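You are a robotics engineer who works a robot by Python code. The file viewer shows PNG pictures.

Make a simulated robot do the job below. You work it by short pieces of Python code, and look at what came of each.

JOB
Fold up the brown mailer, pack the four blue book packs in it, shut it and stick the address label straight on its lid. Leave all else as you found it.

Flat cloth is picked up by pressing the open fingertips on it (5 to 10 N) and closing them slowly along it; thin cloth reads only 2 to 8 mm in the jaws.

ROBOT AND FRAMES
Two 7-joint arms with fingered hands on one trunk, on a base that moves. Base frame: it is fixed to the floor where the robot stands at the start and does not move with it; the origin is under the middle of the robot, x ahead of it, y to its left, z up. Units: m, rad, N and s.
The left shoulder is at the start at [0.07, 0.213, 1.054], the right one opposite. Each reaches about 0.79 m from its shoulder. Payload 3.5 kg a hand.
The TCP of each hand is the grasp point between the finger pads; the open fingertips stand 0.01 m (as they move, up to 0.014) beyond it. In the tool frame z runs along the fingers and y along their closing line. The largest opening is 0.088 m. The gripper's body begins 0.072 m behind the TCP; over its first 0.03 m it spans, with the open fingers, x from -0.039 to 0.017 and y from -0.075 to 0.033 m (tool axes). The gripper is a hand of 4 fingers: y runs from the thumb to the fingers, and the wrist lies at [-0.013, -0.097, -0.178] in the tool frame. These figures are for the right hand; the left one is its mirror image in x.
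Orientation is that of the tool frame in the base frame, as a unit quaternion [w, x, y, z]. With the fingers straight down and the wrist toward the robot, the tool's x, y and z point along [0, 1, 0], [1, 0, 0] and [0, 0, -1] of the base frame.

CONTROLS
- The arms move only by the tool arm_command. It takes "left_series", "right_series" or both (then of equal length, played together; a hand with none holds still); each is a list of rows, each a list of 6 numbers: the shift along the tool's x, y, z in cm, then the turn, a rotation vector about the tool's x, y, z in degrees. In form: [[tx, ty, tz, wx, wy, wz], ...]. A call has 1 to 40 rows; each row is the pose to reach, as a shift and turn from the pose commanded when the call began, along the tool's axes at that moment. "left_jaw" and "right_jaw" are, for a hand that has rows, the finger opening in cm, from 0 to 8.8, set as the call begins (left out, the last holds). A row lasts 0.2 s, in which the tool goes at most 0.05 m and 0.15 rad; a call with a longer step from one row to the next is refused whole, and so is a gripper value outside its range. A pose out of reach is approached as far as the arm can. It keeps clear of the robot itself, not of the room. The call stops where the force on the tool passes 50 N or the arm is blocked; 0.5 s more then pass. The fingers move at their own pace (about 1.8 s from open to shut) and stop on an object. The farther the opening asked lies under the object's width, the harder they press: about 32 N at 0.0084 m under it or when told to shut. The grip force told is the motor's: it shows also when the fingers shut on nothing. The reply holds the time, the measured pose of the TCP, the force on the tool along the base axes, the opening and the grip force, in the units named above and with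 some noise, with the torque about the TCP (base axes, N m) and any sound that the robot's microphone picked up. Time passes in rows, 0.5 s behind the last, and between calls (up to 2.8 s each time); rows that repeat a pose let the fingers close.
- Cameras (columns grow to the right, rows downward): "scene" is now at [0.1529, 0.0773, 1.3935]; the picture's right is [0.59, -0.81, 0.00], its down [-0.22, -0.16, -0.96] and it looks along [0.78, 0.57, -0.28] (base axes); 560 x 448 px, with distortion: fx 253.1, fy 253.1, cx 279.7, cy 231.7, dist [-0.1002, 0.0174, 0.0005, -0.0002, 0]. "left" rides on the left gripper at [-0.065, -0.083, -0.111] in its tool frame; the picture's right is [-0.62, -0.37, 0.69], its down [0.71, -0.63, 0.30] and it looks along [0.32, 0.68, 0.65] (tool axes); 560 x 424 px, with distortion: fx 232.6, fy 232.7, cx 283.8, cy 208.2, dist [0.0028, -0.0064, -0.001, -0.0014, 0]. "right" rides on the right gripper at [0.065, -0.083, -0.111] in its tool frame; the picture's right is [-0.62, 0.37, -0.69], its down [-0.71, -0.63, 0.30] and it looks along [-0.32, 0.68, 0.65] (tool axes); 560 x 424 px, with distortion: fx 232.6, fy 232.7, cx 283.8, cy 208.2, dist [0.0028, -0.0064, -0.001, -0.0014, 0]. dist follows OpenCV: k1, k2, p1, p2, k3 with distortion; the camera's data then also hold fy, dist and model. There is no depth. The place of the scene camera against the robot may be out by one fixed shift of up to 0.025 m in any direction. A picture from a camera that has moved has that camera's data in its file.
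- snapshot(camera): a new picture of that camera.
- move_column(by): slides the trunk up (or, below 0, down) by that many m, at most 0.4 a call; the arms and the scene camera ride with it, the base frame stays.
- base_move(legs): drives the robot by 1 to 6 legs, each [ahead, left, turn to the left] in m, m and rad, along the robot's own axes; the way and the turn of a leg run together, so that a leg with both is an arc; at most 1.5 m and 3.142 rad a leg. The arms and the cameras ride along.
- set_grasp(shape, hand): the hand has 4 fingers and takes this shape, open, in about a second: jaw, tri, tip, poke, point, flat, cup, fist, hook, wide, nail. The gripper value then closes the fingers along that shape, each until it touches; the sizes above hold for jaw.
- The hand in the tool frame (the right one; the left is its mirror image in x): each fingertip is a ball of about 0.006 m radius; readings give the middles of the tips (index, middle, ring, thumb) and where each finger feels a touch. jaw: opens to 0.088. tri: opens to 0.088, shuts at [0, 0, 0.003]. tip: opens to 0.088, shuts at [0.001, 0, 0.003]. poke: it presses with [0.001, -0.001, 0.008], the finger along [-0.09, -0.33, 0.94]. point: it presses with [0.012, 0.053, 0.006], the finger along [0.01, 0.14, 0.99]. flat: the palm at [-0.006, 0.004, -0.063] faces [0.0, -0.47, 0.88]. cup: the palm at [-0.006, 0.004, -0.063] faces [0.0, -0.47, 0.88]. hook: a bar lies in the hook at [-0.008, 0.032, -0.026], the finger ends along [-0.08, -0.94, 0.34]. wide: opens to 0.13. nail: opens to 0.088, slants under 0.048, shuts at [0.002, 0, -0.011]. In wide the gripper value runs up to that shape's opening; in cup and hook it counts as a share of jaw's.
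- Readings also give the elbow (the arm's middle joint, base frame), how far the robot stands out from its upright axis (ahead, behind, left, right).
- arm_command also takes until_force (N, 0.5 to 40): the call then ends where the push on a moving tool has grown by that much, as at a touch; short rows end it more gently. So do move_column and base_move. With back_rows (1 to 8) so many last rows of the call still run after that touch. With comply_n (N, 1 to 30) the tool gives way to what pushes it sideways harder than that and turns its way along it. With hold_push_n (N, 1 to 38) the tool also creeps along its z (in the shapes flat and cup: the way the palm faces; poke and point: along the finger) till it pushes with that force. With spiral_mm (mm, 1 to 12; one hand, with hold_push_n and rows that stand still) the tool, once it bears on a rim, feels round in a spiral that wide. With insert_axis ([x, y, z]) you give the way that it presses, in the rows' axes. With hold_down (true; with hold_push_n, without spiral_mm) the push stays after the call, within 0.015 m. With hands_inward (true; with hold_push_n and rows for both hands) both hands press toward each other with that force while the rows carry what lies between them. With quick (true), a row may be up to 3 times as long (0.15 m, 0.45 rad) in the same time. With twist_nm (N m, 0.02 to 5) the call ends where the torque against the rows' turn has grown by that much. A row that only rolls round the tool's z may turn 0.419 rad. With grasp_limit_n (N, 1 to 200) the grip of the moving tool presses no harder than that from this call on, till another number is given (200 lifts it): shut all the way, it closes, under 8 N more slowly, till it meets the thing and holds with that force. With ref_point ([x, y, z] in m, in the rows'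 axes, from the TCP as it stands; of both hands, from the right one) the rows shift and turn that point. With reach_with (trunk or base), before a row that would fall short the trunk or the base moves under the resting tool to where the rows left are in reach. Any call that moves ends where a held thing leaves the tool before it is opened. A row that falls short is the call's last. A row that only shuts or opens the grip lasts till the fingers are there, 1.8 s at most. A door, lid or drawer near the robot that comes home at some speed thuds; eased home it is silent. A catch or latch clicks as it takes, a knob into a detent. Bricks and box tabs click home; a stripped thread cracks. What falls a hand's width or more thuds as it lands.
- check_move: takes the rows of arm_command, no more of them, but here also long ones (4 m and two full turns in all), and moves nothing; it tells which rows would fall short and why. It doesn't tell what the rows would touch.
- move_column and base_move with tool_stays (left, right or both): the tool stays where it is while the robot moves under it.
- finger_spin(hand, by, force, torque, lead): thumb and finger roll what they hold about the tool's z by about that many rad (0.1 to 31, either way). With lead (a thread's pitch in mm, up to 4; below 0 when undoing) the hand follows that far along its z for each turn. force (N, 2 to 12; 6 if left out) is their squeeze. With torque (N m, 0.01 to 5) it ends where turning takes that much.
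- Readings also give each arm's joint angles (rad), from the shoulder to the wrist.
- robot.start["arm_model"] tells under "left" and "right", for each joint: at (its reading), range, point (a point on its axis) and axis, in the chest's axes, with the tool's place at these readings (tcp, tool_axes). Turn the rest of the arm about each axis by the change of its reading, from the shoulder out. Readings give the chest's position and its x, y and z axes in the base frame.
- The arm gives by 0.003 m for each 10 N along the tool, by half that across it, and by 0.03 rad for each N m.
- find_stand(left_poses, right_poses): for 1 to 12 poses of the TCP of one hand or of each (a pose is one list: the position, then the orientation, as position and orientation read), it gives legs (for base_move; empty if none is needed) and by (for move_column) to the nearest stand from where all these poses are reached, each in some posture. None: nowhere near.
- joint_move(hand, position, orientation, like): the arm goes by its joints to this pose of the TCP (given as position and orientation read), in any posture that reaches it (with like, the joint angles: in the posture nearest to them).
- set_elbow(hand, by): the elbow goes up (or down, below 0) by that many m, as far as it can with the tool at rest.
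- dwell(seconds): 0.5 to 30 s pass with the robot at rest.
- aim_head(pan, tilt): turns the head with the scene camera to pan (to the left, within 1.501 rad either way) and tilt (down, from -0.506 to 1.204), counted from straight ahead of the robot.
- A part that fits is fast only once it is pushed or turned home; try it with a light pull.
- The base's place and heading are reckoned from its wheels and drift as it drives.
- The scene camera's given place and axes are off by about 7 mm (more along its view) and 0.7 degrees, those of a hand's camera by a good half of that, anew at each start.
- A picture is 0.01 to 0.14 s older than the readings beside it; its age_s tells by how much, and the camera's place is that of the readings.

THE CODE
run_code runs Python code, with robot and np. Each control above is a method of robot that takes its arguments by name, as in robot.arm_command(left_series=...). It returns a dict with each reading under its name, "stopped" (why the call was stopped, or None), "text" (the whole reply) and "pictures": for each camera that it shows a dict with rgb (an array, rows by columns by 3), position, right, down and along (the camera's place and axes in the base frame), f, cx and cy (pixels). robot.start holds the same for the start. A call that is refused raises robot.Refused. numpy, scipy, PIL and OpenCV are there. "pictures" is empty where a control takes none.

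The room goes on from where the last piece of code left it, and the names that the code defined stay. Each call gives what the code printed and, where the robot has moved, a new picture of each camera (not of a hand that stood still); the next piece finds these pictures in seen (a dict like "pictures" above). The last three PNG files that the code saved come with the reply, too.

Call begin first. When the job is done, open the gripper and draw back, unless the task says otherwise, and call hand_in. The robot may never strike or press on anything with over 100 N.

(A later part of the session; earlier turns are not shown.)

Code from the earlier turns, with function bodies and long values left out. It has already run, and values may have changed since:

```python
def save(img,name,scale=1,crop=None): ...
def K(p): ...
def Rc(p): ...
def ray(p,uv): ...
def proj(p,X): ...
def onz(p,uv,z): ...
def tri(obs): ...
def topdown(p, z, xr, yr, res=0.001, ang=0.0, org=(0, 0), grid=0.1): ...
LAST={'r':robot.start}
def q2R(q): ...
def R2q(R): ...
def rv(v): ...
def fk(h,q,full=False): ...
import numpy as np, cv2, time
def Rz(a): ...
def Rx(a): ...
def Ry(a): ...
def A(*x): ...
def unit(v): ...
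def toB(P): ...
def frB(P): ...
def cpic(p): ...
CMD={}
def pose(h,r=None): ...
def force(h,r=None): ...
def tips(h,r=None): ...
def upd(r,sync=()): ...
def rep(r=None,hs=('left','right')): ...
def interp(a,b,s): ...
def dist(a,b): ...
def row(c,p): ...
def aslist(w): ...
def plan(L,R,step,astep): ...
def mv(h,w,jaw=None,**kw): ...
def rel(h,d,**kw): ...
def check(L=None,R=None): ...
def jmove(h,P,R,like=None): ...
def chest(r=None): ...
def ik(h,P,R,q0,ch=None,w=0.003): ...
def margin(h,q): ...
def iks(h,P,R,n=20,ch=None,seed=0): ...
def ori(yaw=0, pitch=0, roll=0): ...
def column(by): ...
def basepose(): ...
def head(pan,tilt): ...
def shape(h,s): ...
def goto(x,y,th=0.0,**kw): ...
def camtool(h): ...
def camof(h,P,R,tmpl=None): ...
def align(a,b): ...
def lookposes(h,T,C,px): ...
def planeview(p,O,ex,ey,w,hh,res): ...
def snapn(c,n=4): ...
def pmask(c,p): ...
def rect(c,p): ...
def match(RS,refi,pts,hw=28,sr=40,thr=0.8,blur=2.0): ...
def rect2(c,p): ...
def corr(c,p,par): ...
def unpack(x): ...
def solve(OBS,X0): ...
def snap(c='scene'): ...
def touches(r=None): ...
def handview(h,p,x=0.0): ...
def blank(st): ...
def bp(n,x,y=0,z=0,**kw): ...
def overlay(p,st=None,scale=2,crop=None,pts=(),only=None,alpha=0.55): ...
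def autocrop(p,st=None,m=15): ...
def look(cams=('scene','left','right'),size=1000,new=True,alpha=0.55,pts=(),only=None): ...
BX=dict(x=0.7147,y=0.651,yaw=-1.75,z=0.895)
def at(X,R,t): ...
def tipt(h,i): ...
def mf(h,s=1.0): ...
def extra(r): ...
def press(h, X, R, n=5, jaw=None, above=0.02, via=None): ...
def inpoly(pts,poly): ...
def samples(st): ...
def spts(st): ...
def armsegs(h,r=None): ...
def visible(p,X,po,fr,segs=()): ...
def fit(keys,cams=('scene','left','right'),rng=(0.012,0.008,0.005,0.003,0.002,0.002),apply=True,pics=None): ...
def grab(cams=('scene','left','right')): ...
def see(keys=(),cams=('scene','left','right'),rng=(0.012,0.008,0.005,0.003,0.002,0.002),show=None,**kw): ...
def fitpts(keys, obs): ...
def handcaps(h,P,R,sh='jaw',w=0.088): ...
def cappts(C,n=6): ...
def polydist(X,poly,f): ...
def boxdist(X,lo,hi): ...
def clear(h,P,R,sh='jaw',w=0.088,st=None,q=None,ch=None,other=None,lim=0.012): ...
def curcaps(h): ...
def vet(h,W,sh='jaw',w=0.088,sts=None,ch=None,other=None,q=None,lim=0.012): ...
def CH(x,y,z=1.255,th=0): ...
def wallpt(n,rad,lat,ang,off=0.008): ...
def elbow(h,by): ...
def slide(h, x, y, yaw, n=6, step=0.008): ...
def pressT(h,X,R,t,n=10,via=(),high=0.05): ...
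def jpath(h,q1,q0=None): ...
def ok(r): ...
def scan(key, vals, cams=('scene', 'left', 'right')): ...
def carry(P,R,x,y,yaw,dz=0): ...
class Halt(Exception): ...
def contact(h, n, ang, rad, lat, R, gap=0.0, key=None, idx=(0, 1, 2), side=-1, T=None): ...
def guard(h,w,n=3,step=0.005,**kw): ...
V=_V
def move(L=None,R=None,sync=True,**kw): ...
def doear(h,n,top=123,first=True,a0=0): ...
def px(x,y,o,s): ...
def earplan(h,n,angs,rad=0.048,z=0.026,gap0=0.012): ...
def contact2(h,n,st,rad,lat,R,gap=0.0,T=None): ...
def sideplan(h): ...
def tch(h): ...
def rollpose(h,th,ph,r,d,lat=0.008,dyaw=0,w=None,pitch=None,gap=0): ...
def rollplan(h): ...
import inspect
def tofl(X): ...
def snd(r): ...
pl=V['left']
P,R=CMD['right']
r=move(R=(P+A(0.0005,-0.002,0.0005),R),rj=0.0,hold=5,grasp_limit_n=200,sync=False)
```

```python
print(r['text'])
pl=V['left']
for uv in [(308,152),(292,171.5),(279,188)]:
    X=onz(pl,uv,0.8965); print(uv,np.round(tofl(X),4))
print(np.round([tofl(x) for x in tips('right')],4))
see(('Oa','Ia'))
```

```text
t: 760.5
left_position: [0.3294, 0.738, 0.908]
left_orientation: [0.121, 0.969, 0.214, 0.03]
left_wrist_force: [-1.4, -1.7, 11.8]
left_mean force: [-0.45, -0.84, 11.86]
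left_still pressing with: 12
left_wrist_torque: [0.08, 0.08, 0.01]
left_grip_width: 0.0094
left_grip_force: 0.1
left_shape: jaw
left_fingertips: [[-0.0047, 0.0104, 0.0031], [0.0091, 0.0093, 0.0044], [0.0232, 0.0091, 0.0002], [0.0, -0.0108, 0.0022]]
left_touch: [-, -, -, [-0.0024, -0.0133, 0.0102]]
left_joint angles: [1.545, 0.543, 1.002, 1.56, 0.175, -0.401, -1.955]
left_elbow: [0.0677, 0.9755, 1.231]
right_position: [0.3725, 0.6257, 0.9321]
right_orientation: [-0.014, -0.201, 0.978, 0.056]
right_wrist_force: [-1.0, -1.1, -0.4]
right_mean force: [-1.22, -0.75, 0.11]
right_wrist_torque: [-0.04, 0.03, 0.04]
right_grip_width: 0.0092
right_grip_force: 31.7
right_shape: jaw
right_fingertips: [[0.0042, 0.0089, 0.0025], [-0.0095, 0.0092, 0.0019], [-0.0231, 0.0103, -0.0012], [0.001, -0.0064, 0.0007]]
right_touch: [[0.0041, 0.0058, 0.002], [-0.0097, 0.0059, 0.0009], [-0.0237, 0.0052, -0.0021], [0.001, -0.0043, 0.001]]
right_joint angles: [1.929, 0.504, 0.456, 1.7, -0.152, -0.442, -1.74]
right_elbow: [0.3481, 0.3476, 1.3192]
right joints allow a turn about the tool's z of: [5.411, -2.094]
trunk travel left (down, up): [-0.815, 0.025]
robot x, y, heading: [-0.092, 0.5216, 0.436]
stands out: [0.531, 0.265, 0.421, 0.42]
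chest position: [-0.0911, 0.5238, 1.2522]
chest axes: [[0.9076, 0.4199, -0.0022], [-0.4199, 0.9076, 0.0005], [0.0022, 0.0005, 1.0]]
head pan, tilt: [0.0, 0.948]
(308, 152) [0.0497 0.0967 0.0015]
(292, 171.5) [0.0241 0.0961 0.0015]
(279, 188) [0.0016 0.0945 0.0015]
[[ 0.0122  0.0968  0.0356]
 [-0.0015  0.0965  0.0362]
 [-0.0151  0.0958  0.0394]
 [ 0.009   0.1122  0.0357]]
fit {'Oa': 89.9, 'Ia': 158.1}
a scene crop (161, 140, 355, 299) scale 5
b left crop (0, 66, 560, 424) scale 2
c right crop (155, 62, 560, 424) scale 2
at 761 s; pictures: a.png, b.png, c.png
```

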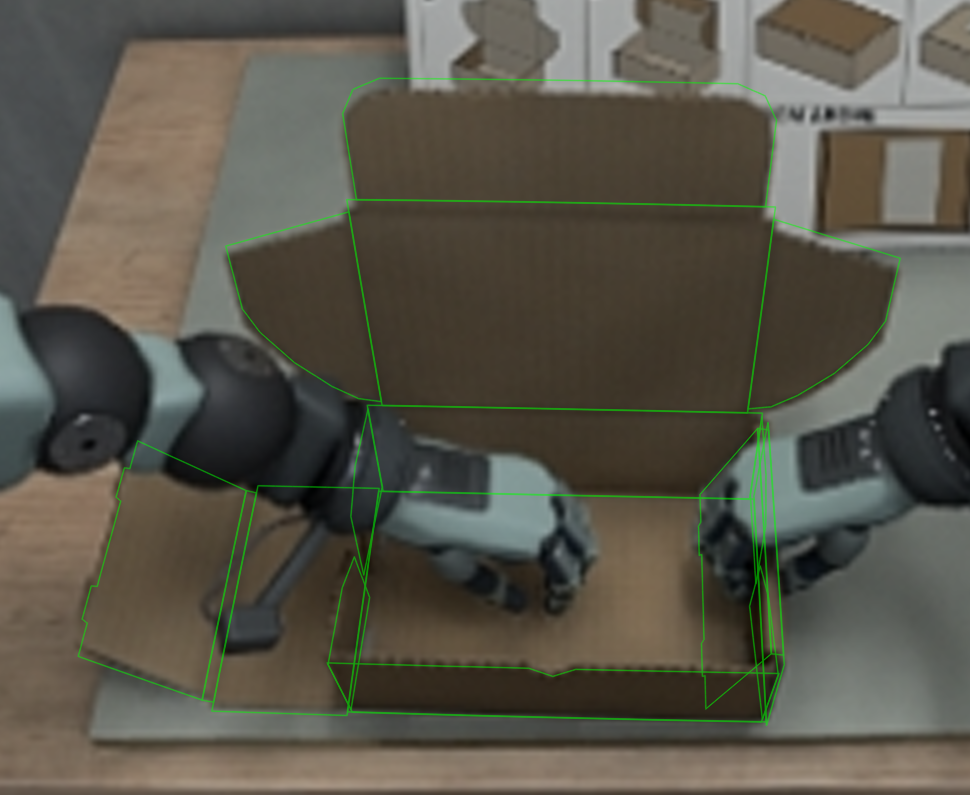

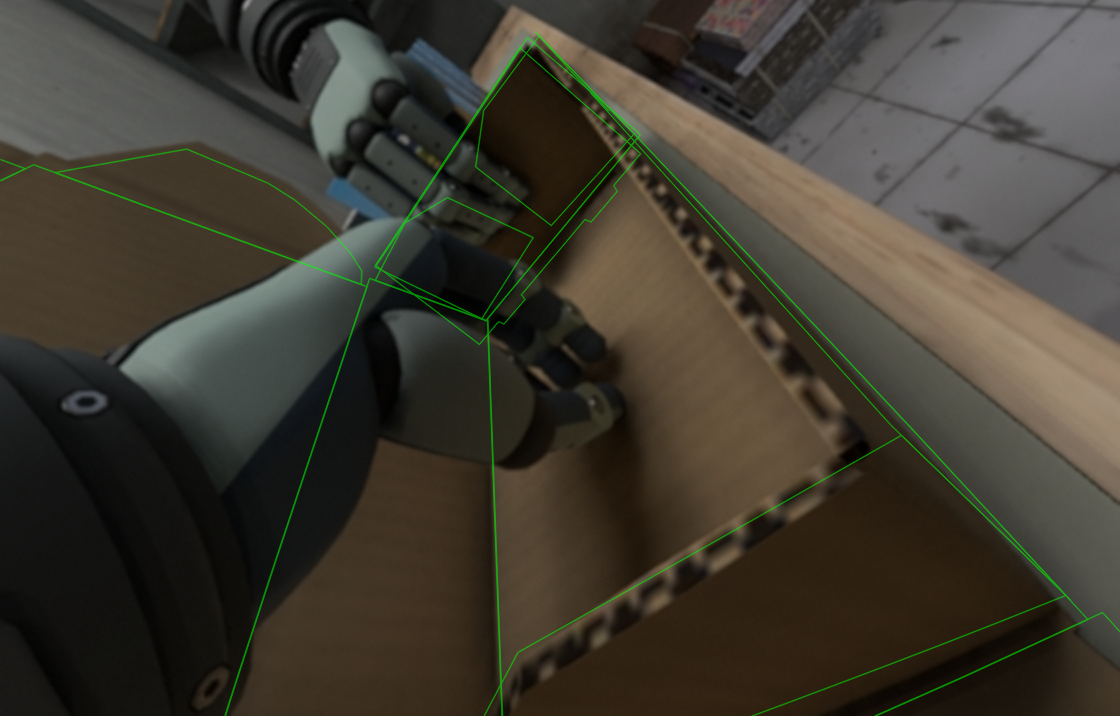

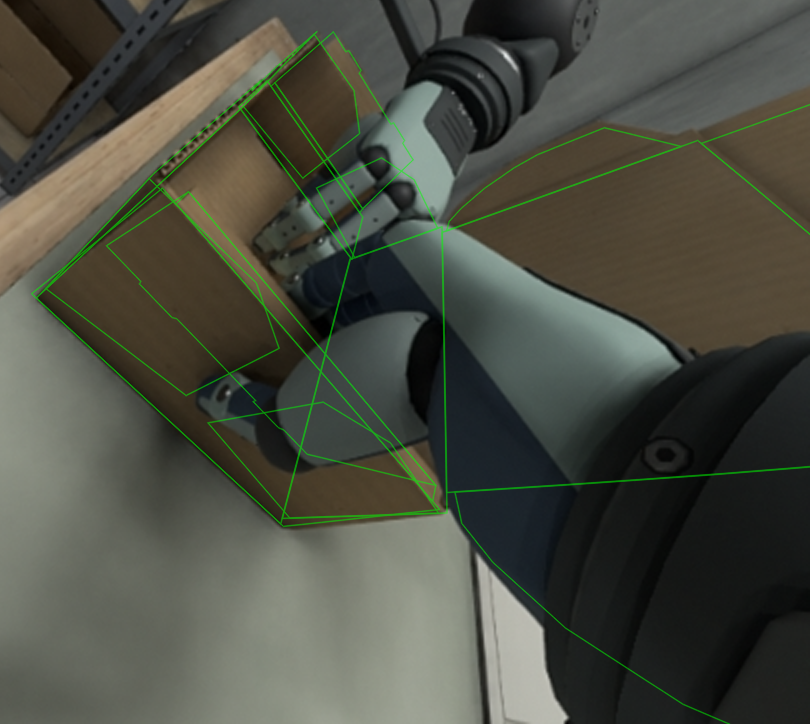

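```python
print(snd(LAST['r']), [k for k in LAST['r'].keys()])
r=move(R=CMD['right'],rj=2.0,hold=3,sync=False)
print(snd(r))
print(mf('right',0.5))
grab()
save(V['left']['rgb'],'left.png',8,crop=(240,70,360,220))
save(V['scene']['rgb'],'scene.png',4,crop=(200,190,380,310))
```

```text
[] ['stopped', 'text', 't', 'left_position', 'left_orientation', 'left_wrist_force', 'left_mean force', 'left_still pressing with', 'left_wrist_torque', 'left_grip_width', 'left_grip_force', 'left_shape', 'left_fingertips', 'left_touch', 'left_joint angles', 'left_elbow', 'right_position', 'right_orientation', 'right_wrist_force', 'right_mean force', 'right_wrist_torque', 'right_grip_width', 'right_grip_force', 'right_shape', 'right_fingertips', 'right_touch', 'right_joint angles', 'right_elbow', 'trunk travel left (down, up)', 'robot x, y, heading', 'stands out', 'chest position', 'chest axes', 'head pan, tilt', 'pictures']
R [0.6037 0.4098 0.9325] F [ 0.4  0.4 -0.4] w 0.0189 gf 0.1 err [0.3 0.2 1.5] 0.6deg q [ 1.93  0.51  0.46  1.7  -0.15 -0.44 -1.74]
   {'left_still pressing with': 12, 'left_touch': [None, None, None, [-0.0025, -0.013, 0.0103]], 'heard': 'click, click'}
['heard: click, click']
[-0.0889  0.3288  0.22  ]
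at 763 s; pictures: scene, right, left.png, scene.png
```

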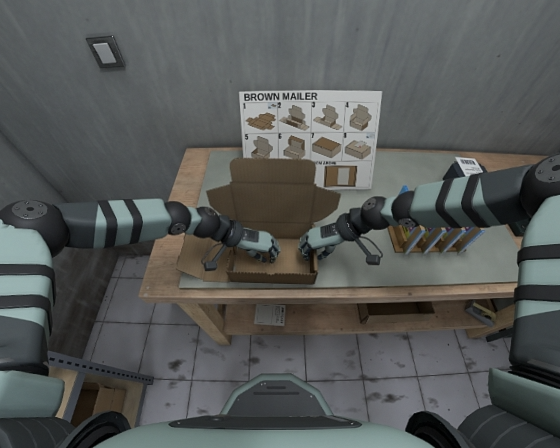

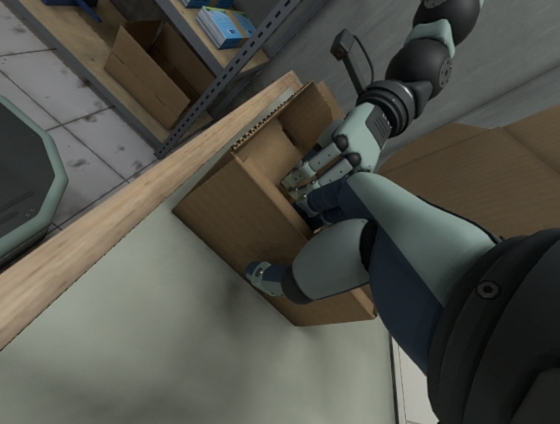

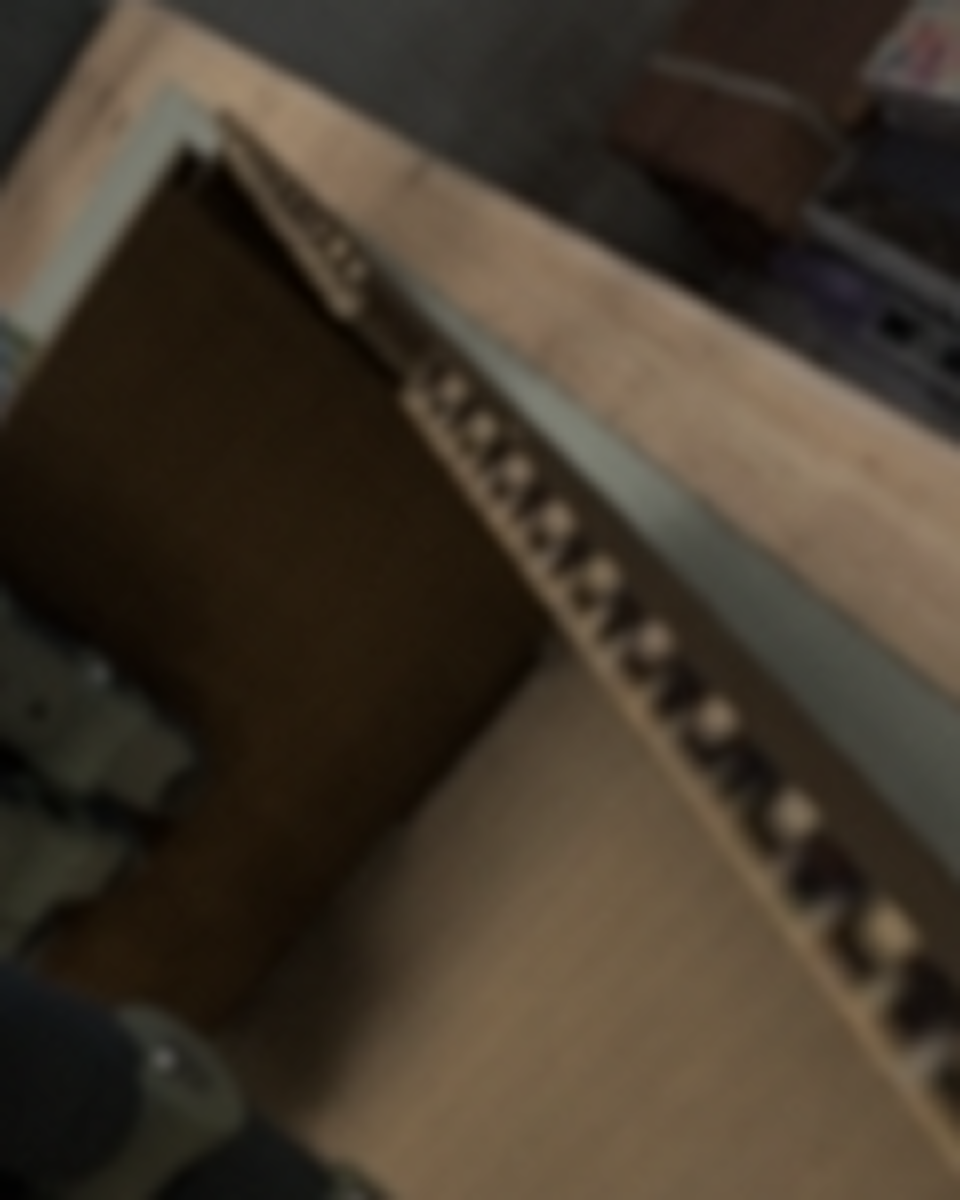

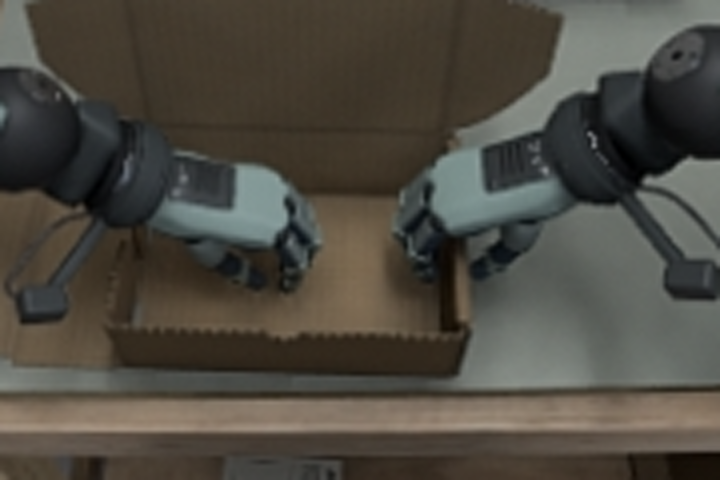

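```python
BX['Oa']=90;BX['Ia']=180
r=move(R=CMD['right'],rj=3.5,hold=1,quiet=True)
r=rel('right',A(0,0,0.085),step=0.02)
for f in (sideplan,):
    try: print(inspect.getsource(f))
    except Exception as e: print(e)
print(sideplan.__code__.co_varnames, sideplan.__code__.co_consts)
see(('F','B','L'))
```

```text
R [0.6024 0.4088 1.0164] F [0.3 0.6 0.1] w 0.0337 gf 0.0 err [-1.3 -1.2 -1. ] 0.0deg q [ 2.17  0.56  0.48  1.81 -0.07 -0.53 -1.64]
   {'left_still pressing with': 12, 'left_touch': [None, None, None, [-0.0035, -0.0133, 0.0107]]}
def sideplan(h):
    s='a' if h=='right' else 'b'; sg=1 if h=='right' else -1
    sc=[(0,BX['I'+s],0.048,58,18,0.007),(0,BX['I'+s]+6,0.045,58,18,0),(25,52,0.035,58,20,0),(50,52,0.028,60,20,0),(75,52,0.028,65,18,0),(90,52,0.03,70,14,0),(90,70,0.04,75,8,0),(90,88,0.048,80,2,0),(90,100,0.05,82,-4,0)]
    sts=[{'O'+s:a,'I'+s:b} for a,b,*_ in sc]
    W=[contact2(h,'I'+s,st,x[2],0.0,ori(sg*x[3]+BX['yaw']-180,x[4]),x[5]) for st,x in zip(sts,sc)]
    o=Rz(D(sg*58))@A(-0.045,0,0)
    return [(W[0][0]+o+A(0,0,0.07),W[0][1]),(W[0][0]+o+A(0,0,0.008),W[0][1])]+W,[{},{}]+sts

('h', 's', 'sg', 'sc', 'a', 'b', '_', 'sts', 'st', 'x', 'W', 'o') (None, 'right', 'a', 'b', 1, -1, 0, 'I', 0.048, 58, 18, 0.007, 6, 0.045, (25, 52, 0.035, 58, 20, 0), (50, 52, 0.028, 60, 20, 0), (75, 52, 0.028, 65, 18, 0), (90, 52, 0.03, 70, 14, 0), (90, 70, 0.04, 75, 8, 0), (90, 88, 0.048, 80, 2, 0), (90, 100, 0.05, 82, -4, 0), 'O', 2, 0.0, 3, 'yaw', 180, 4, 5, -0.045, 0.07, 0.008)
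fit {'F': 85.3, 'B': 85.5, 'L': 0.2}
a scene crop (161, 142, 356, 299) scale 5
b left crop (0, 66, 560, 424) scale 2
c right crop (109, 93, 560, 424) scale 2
at 766 s; pictures: scene, right, a.png, b.png, c.png
```

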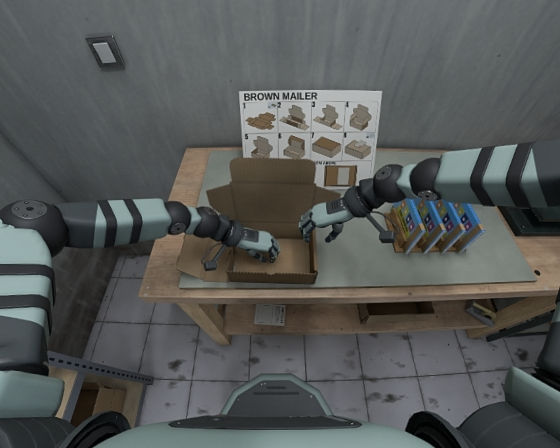

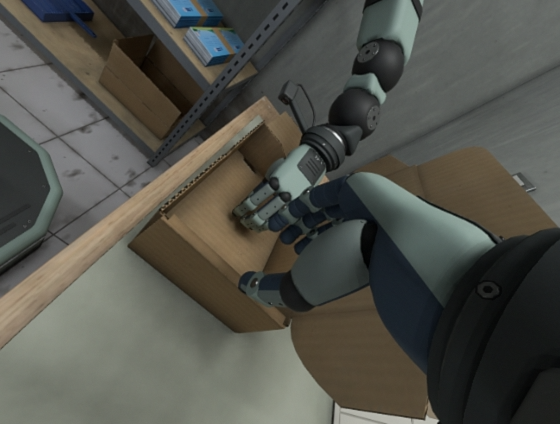

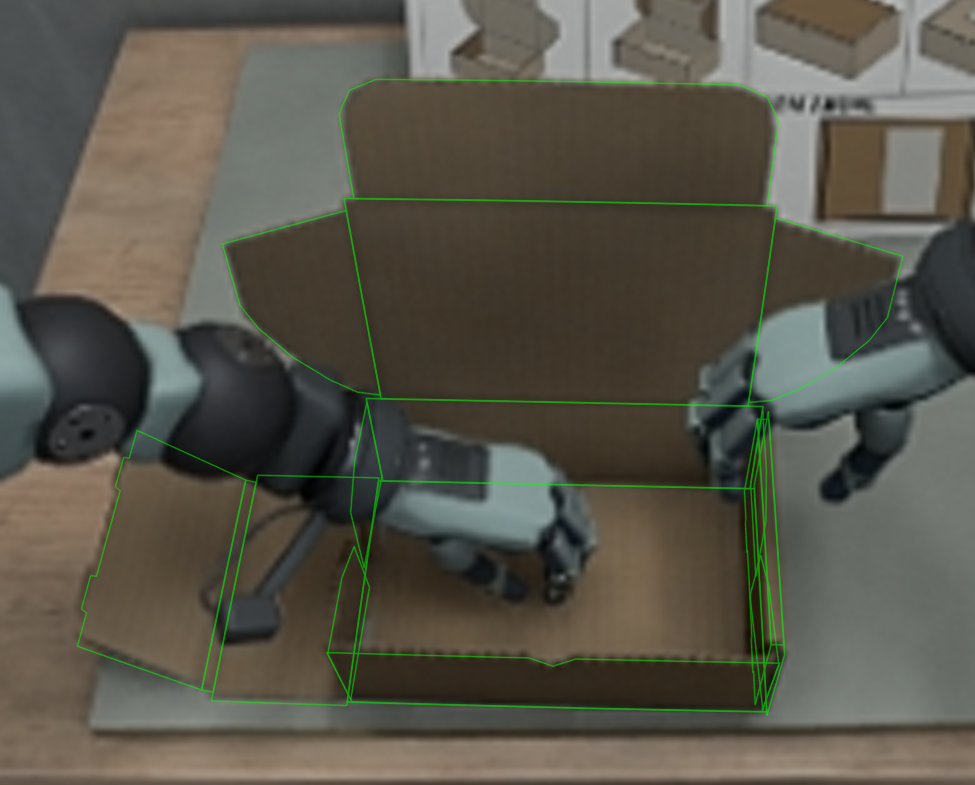

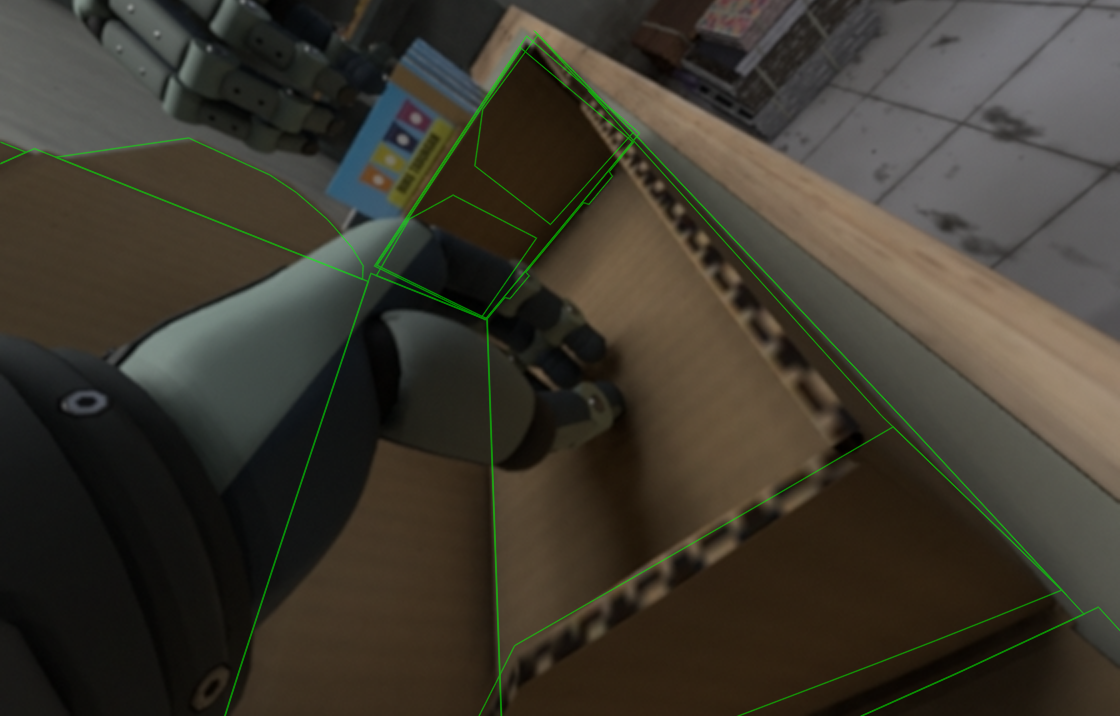

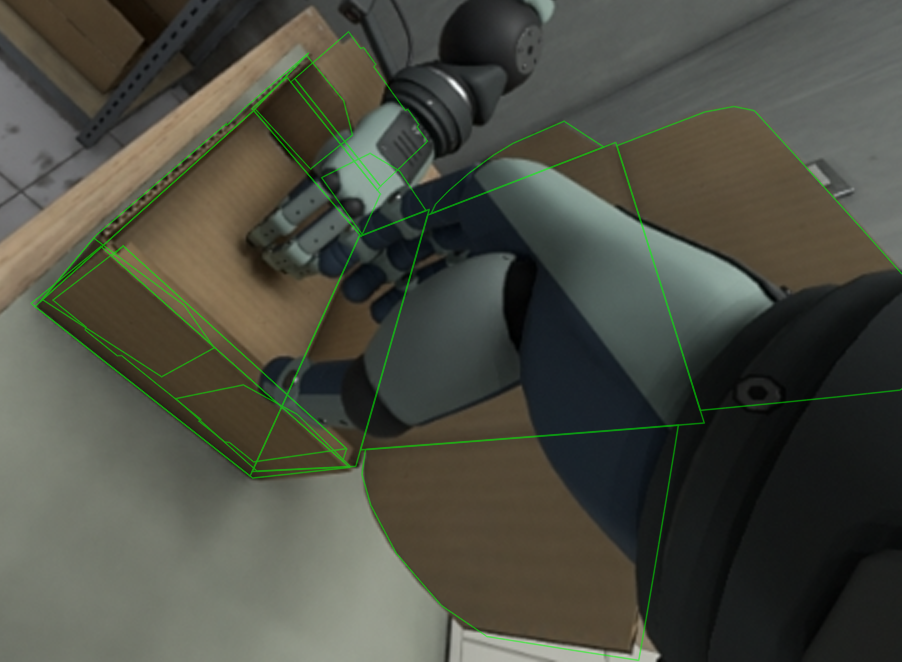

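```python
P,R=pose('left'); CMD['left']=(P,R)
r=mv('left',[(P+A(0,0,0.01),R),(P+A(0,0.01,0.13),R)],step=0.025)
Xh=bp('floor',0.008,0.02); Rh=ori(86+BX['yaw']-180,14)
print(Xh)
vet('right',[(Xh+A(0,-0.02,0.12),Rh),(Xh+A(0,0,0.06),Rh),(Xh+A(0,0,0.012),Rh)],'jaw',w=0.008)
W,sts=sideplan('left')
for w in W: print(np.round(w[0],3))
vet('left',W,'flat',sts=sts)
```

```text
L [0.6094 0.5392 1.0299] F [-0.1  1.   0.4] w 0.0091 gf 0.0 err [-2.3  0.2 -7.9] 0.5deg q [ 1.83  0.66  1.07  1.76  0.33 -0.46 -1.78]
[0.6055 0.4945 0.895 ]
0 [0.606 0.475 1.015] ok [ 2.1  0.5  0.6  1.8 -0.1 -0.4 -1.6] m0.69 {}
1 [0.606 0.495 0.955] ok [ 1.9  0.4  0.6  1.7 -0.2 -0.3 -1.6] m0.78 {}
2 [0.606 0.495 0.907] ok [ 1.7  0.4  0.6  1.6 -0.2 -0.3 -1.7] m0.80 {'thT|floor': 1, 'wrist|Oa': 4, 'wrist|Ia': 4, 'thT|mat': 4, 'midT|floor': 5, 'idxT|floor': 5}
[0.57  0.846 0.948]
[0.57  0.846 0.886]
[0.594 0.808 0.878]
[0.594 0.798 0.885]
[0.594 0.769 0.918]
[0.595 0.735 0.94 ]
[0.578 0.698 0.955]
[0.583 0.676 0.96 ]
[0.588 0.665 0.964]
[0.595 0.656 0.961]
[0.597 0.655 0.96 ]
0 [0.57  0.846 0.948] ok [ 1.7  1.5  0.9  1.7  0.3 -0.6 -2.2] m0.79 {}
1 [0.57  0.846 0.886] ok [ 1.5  1.4  0.9  1.6  0.1 -0.6 -2.1] m0.86 {}
2 [0.594 0.808 0.878] ok [ 1.5  1.2  0.9  1.6  0.  -0.5 -2.1] m0.92 {'midT|Ib': 8, 'idxT|Ib': 9}
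3 [0.594 0.798 0.885] ok [ 1.5  1.3  0.9  1.6  0.  -0.5 -2.1] m0.88 {'midT|Ib': 1, 'idxT|Ib': 2, 'thT|Ib': 8, 'rngT|Ib': 12}
4 [0.594 0.769 0.918] ok [ 1.5  1.3  1.   1.8  0.1 -0.4 -2. ] m0.74 {'midT|Ib': 1, 'idxT|Ib': 1}
5 [0.595 0.735 0.94 ] ok [ 1.6  1.3  1.   1.9  0.1 -0.4 -2. ] m0.66 {'midT|Ib': 1, 'idxT|Ib': 1}
6 [0.578 0.698 0.955] ok [ 1.7  1.2  1.   2.   0.2 -0.3 -2. ] m0.55 {'midT|Ib': 1, 'idxT|Ib': 1}
7 [0.583 0.676 0.96 ] ok [ 1.7  1.1  1.   1.9  0.3 -0.3 -2. ] m0.57 {'midT|Ib': 1, 'idxT|Ib': 2, 'rngT|Ib': 11}
8 [0.588 0.665 0.964] ok [ 1.8  1.   1.   1.9  0.4 -0.3 -1.9] m0.61 {'midT|Ib': 0, 'idxT|Ib': 3, 'rngT|Ib': 8}
9 [0.595 0.656 0.961] ok [ 1.8  0.9  1.   1.8  0.5 -0.3 -1.9] m0.68 {'midT|Ib': 0, 'idxT|Ib': 2, 'rngT|Ib': 6}
10 [0.597 0.655 0.96 ] ok [ 1.8  0.8  1.   1.8  0.6 -0.3 -1.9] m0.71 {'midT|Ib': 0, 'idxT|Ib': 2, 'rngT|Ib': 4}
at 769 s; pictures: scene, left
```

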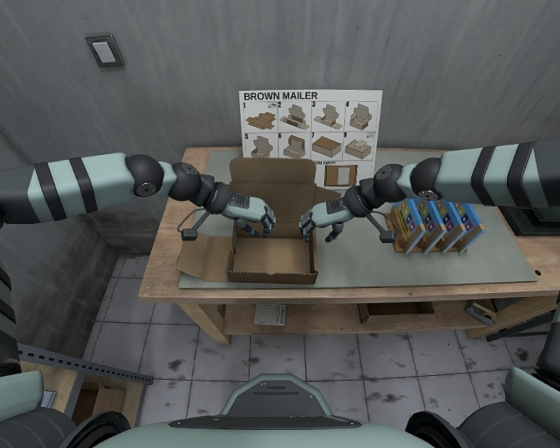

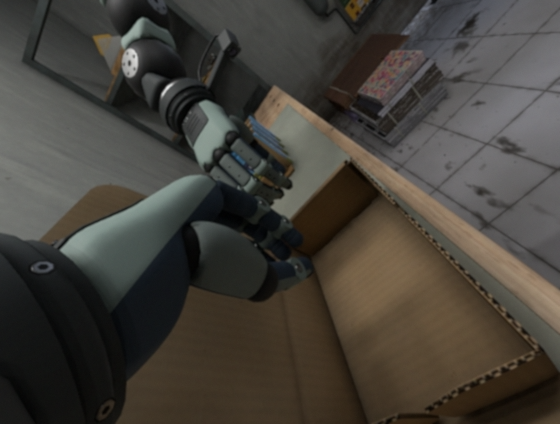

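```python
Xh=bp('floor',0.008,0.025); Rh=ori(86+BX['yaw']-180,7)
vet('right',[(Xh+A(0,0,0.012),Rh)],'jaw',w=0.008)
P0=(A(0.57,0.82,1.04),W[0][1])
vet('left',[(A(0.60,0.68,1.05),ori(-80,15)),P0],'jaw',w=0.008)
r=move(L=[(A(0.60,0.68,1.05),ori(-80,15)),P0],step=0.04)
shape('left','flat')
r=press('right',Xh,Rh,n=12,jaw=0.8,via=[(Xh+A(0,-0.02,0.125),Rh),(Xh+A(0,0,0.11),Rh)])
see(('Ib','F','B'))
```

```text
0 [0.605 0.49  0.907] ok [ 1.8  0.3  0.6  1.7 -0.1 -0.2 -1.6] m0.74 {'thT|floor': 2, 'midT|floor': 3, 'idxT|floor': 3, 'thT|mat': 5, 'rngT|floor': 6, 'midT|mat': 6}
0 [0.6  0.68 1.05] ok [ 2.   1.1  1.   1.9  0.5 -0.6 -1.9] m0.64 {}
1 [0.57 0.82 1.04] ok [ 2.   1.6  1.   1.9  0.7 -0.5 -2.1] m0.61 {}
L [0.5671 0.8233 1.0385] F [-0.2 -0.8  0.1] w 0.009 gf 0.2 err [-2.9  3.3 -1.5] 0.2deg q [ 2.16  1.58  0.9   1.92  0.68 -0.53 -2.06]
STOPPED: stopped in row 5 (right hand): the force on the tool changed by as much as was asked; the commanded pose now lies on the row's line, as far along as the tool got
R [0.6076 0.4885 0.9069] F [-0.8 -0.1  0. ] w 0.0071 gf 0.1 err [0. 0. 0.] 0.0deg q [ 1.82  0.34  0.56  1.66 -0.14 -0.26 -1.6 ]
R [0.6079 0.4873 0.9061] F [-0.8 -4.1 10. ] w 0.0093 gf 0.2 err [0. 0. 0.] 0.0deg q [ 1.82  0.33  0.56  1.64 -0.14 -0.26 -1.6 ]
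   {'right_still pressing with': 12, 'right_touch': [None, None, None, [0.0032, -0.014, 0.0096]]}
fit {'Ib': 43.1, 'F': 87.3, 'B': 85.3}
a scene crop (161, 141, 356, 298) scale 5
b left crop (180, 34, 428, 268) scale 4
c right crop (36, 46, 560, 424) scale 2
at 778 s; pictures: scene, right, left, a.png, b.png, c.png
```

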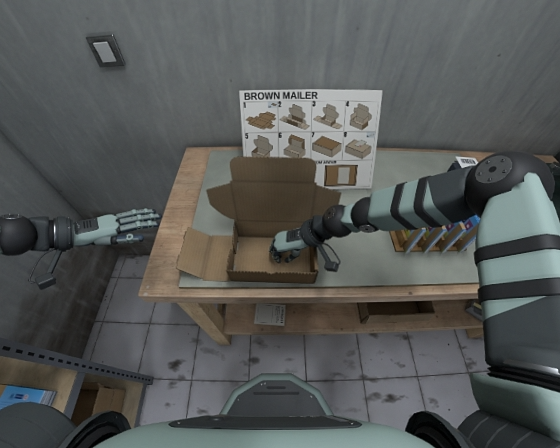

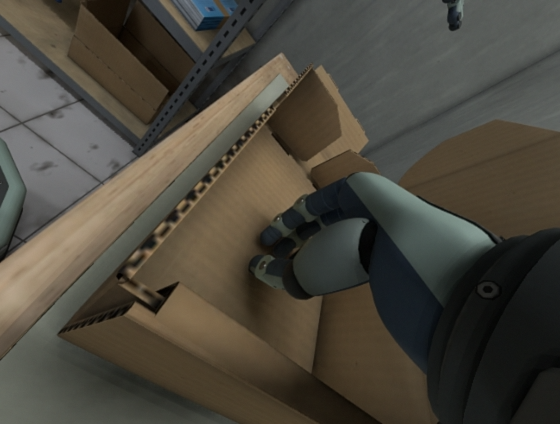

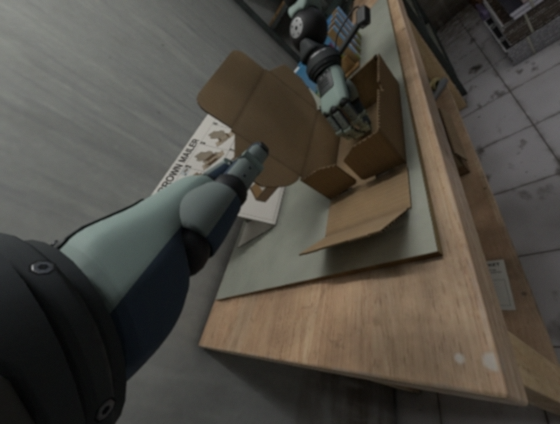

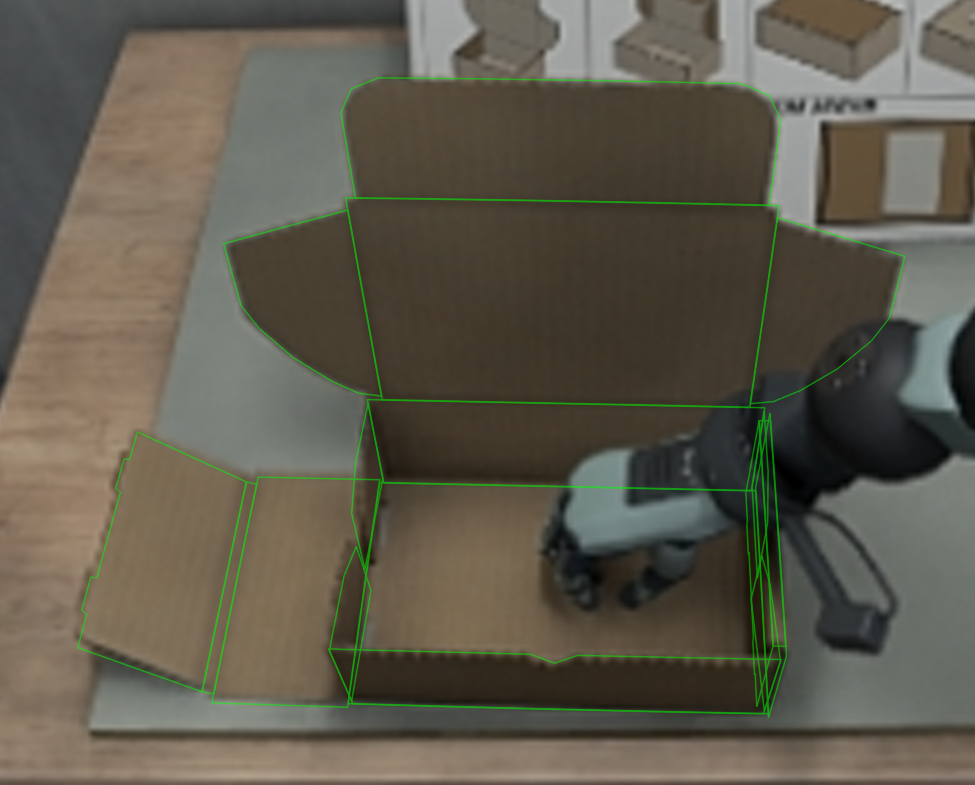

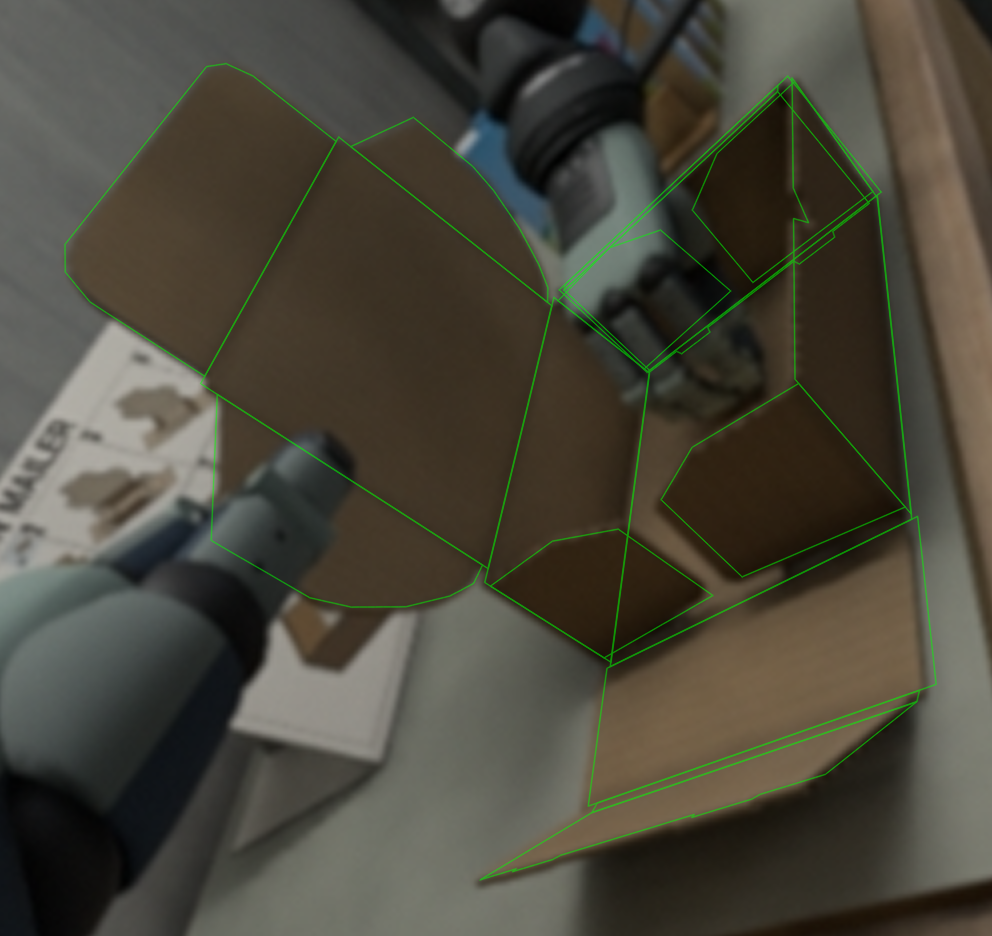

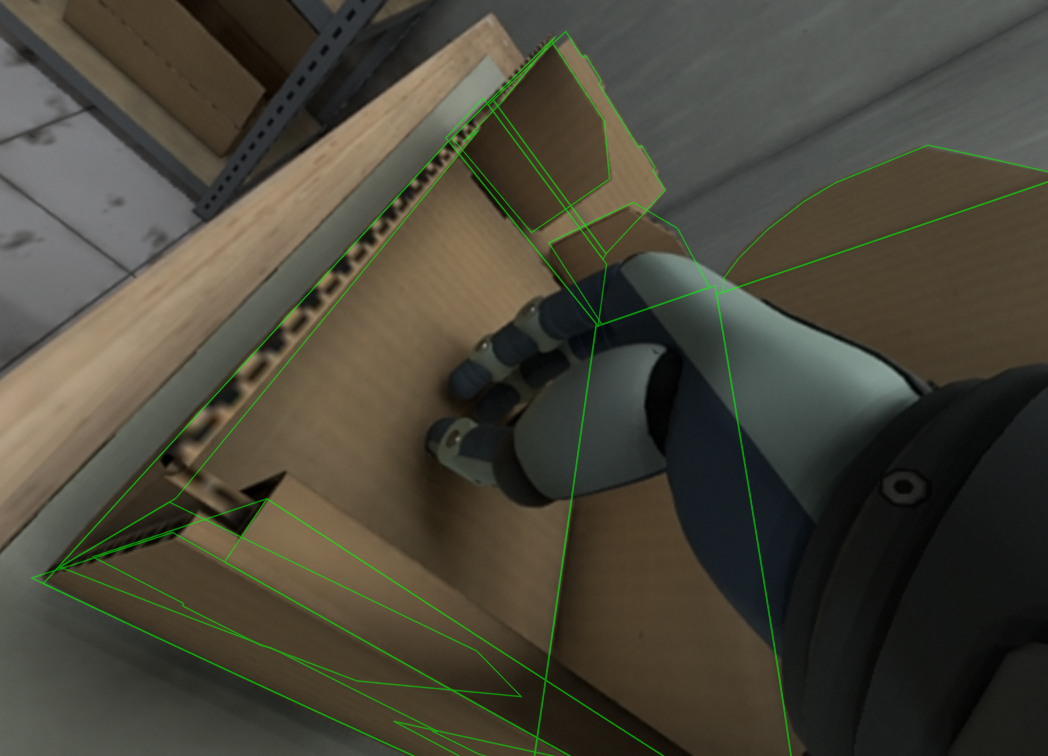

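```python
W,sts=sideplan('left')
r=move(L=W[:3],step=0.03,hold=1)
r=move(L=W[3:6],step=0.01,hold=1)
print(mf('left',0.5))
BX['Ob']=50;BX['Ib']=52
see(('Ob','Ib'))
```

```text
L [0.5956 0.8051 0.8808] F [-0.5  0.4 -0.2] w 0.0806 gf 0.1 err [ 1.2 -3.3  2.9] 0.3deg q [ 1.61  1.2   0.69  1.61 -0.12 -0.51 -1.98]
   {'right_still pressing with': 12, 'right_touch': [None, None, None, [0.0028, -0.0128, 0.0093]]}
L [0.5958 0.7352 0.9375] F [0.3 2.1 1.4] w 0.0001 gf 0.1 err [ 0.8  0.1 -2.7] 0.5deg q [ 1.8   1.21  0.7   1.86  0.   -0.34 -1.93]
   {'left_touch': [[-0.0145, 0.0874, -0.0221], None, None, None], 'right_still pressing with': 12, 'right_touch': [None, None, None, [0.0025, -0.0138, 0.0101]]}
[0.8144 0.8663 0.66  ]
fit {'Ob': 39.0, 'Ib': 70.1}
a scene crop (188, 141, 356, 299) scale 6
b left crop (67, 0, 402, 243) scale 3
c right crop (37, 9, 560, 424) scale 2
at 785 s; pictures: scene, left, a.png, b.png, c.png
```

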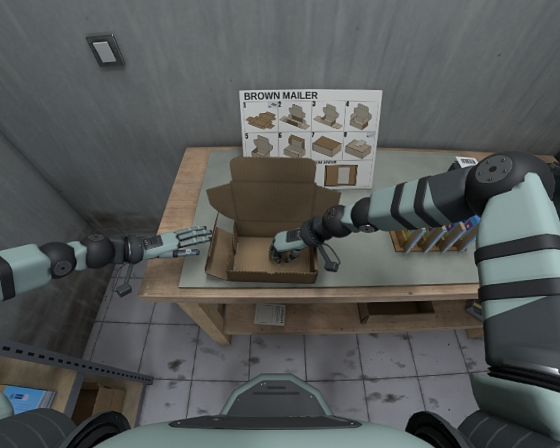

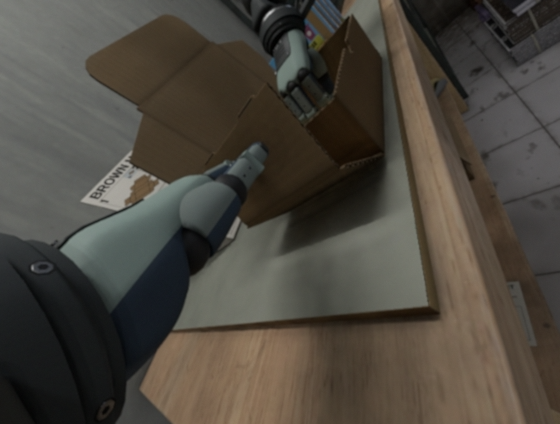

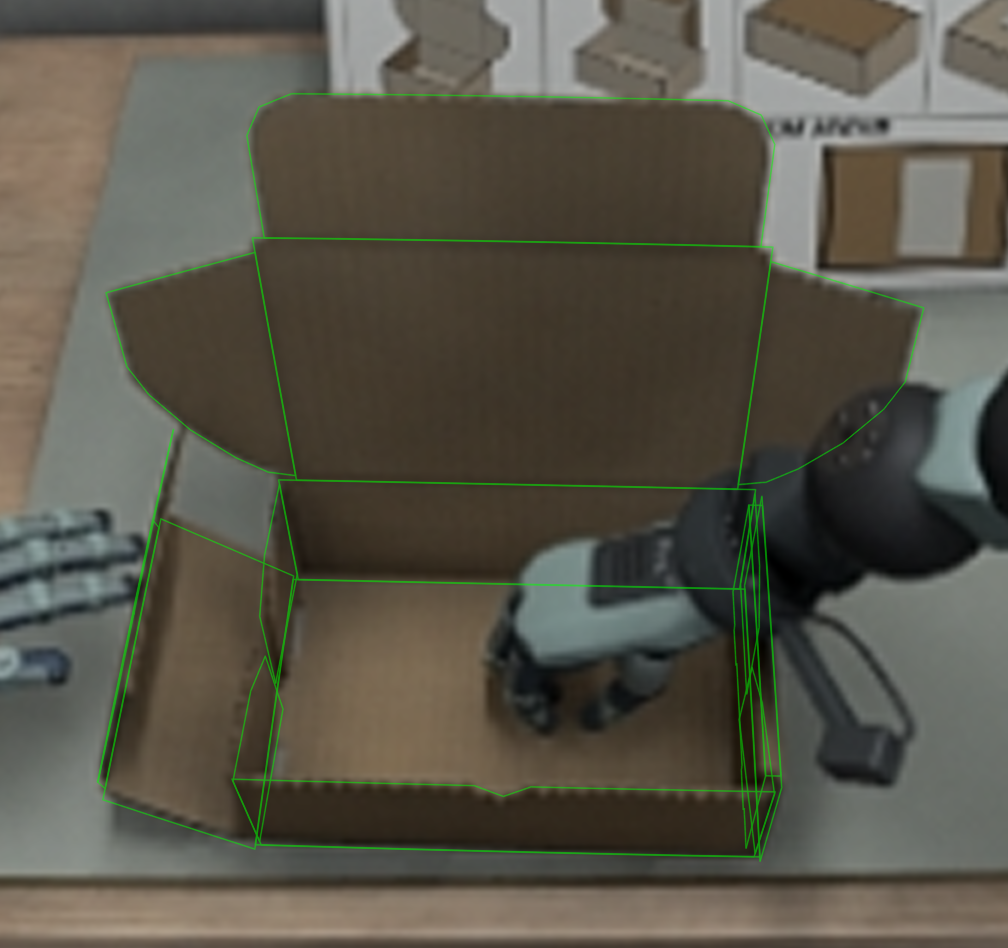

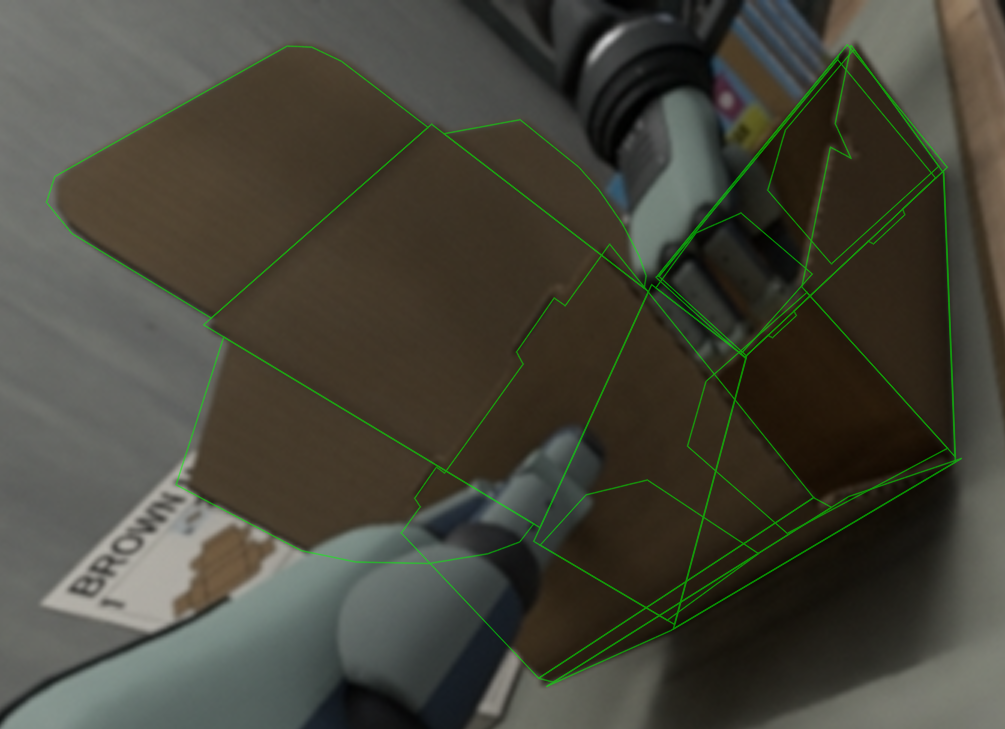

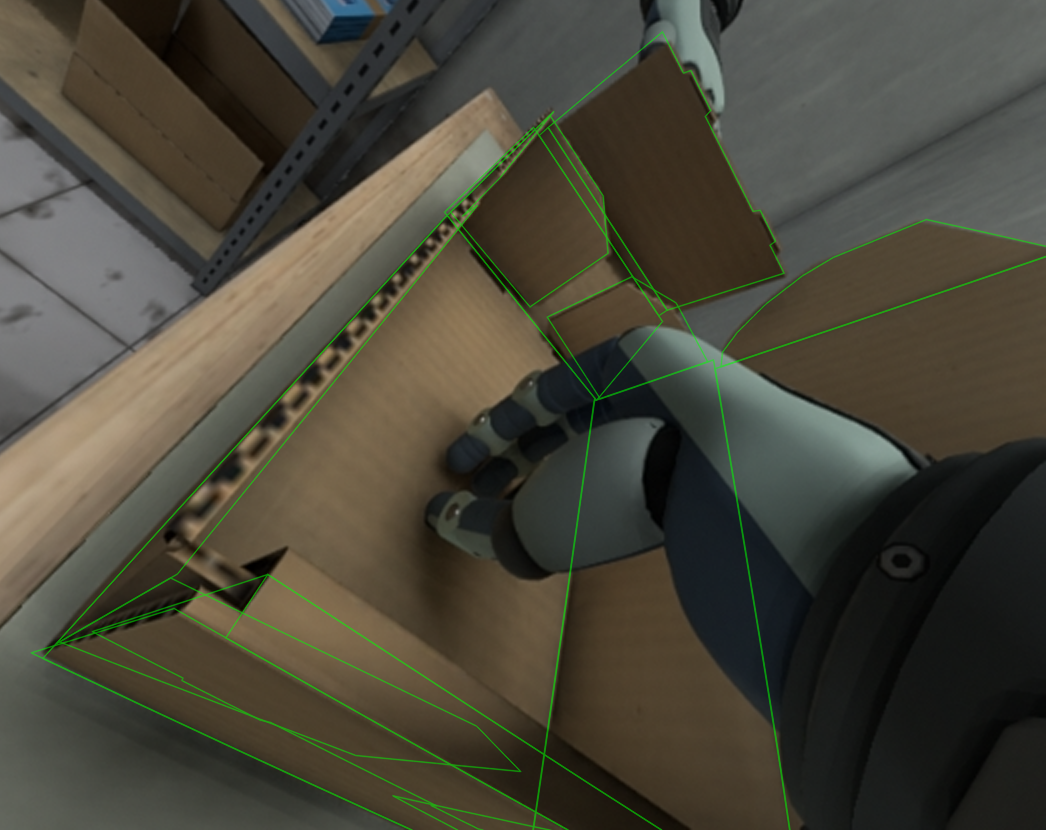

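```python
r=move(L=W[6:8],step=0.008,hold=1)
print(mf('left',0.5))
BX['Ob']=75;BX['Ib']=75
see(('Ob','Ib'))
```

```text
L [0.5829 0.6765 0.9595] F [-0.3  0.5  1.2] w 0.0001 gf 0.0 err [ 0.2  0.5 -0.3] 0.4deg q [ 1.9   1.04  0.72  1.95  0.15 -0.29 -1.88]
   {'left_touch': [None, [0.0084, 0.0901, -0.012], None, None], 'right_still pressing with': 12, 'right_touch': [None, None, None, [0.0029, -0.013, 0.0095]]}
[0.5298 0.8009 0.31  ]
fit {'Ob': 77.2, 'Ib': 73.0}
a scene crop (190, 141, 356, 299) scale 6
b left crop (0, 49, 390, 287) scale 2
c right crop (37, 26, 560, 424) scale 2
at 788 s; pictures: scene, left, a.png, b.png, c.png
```

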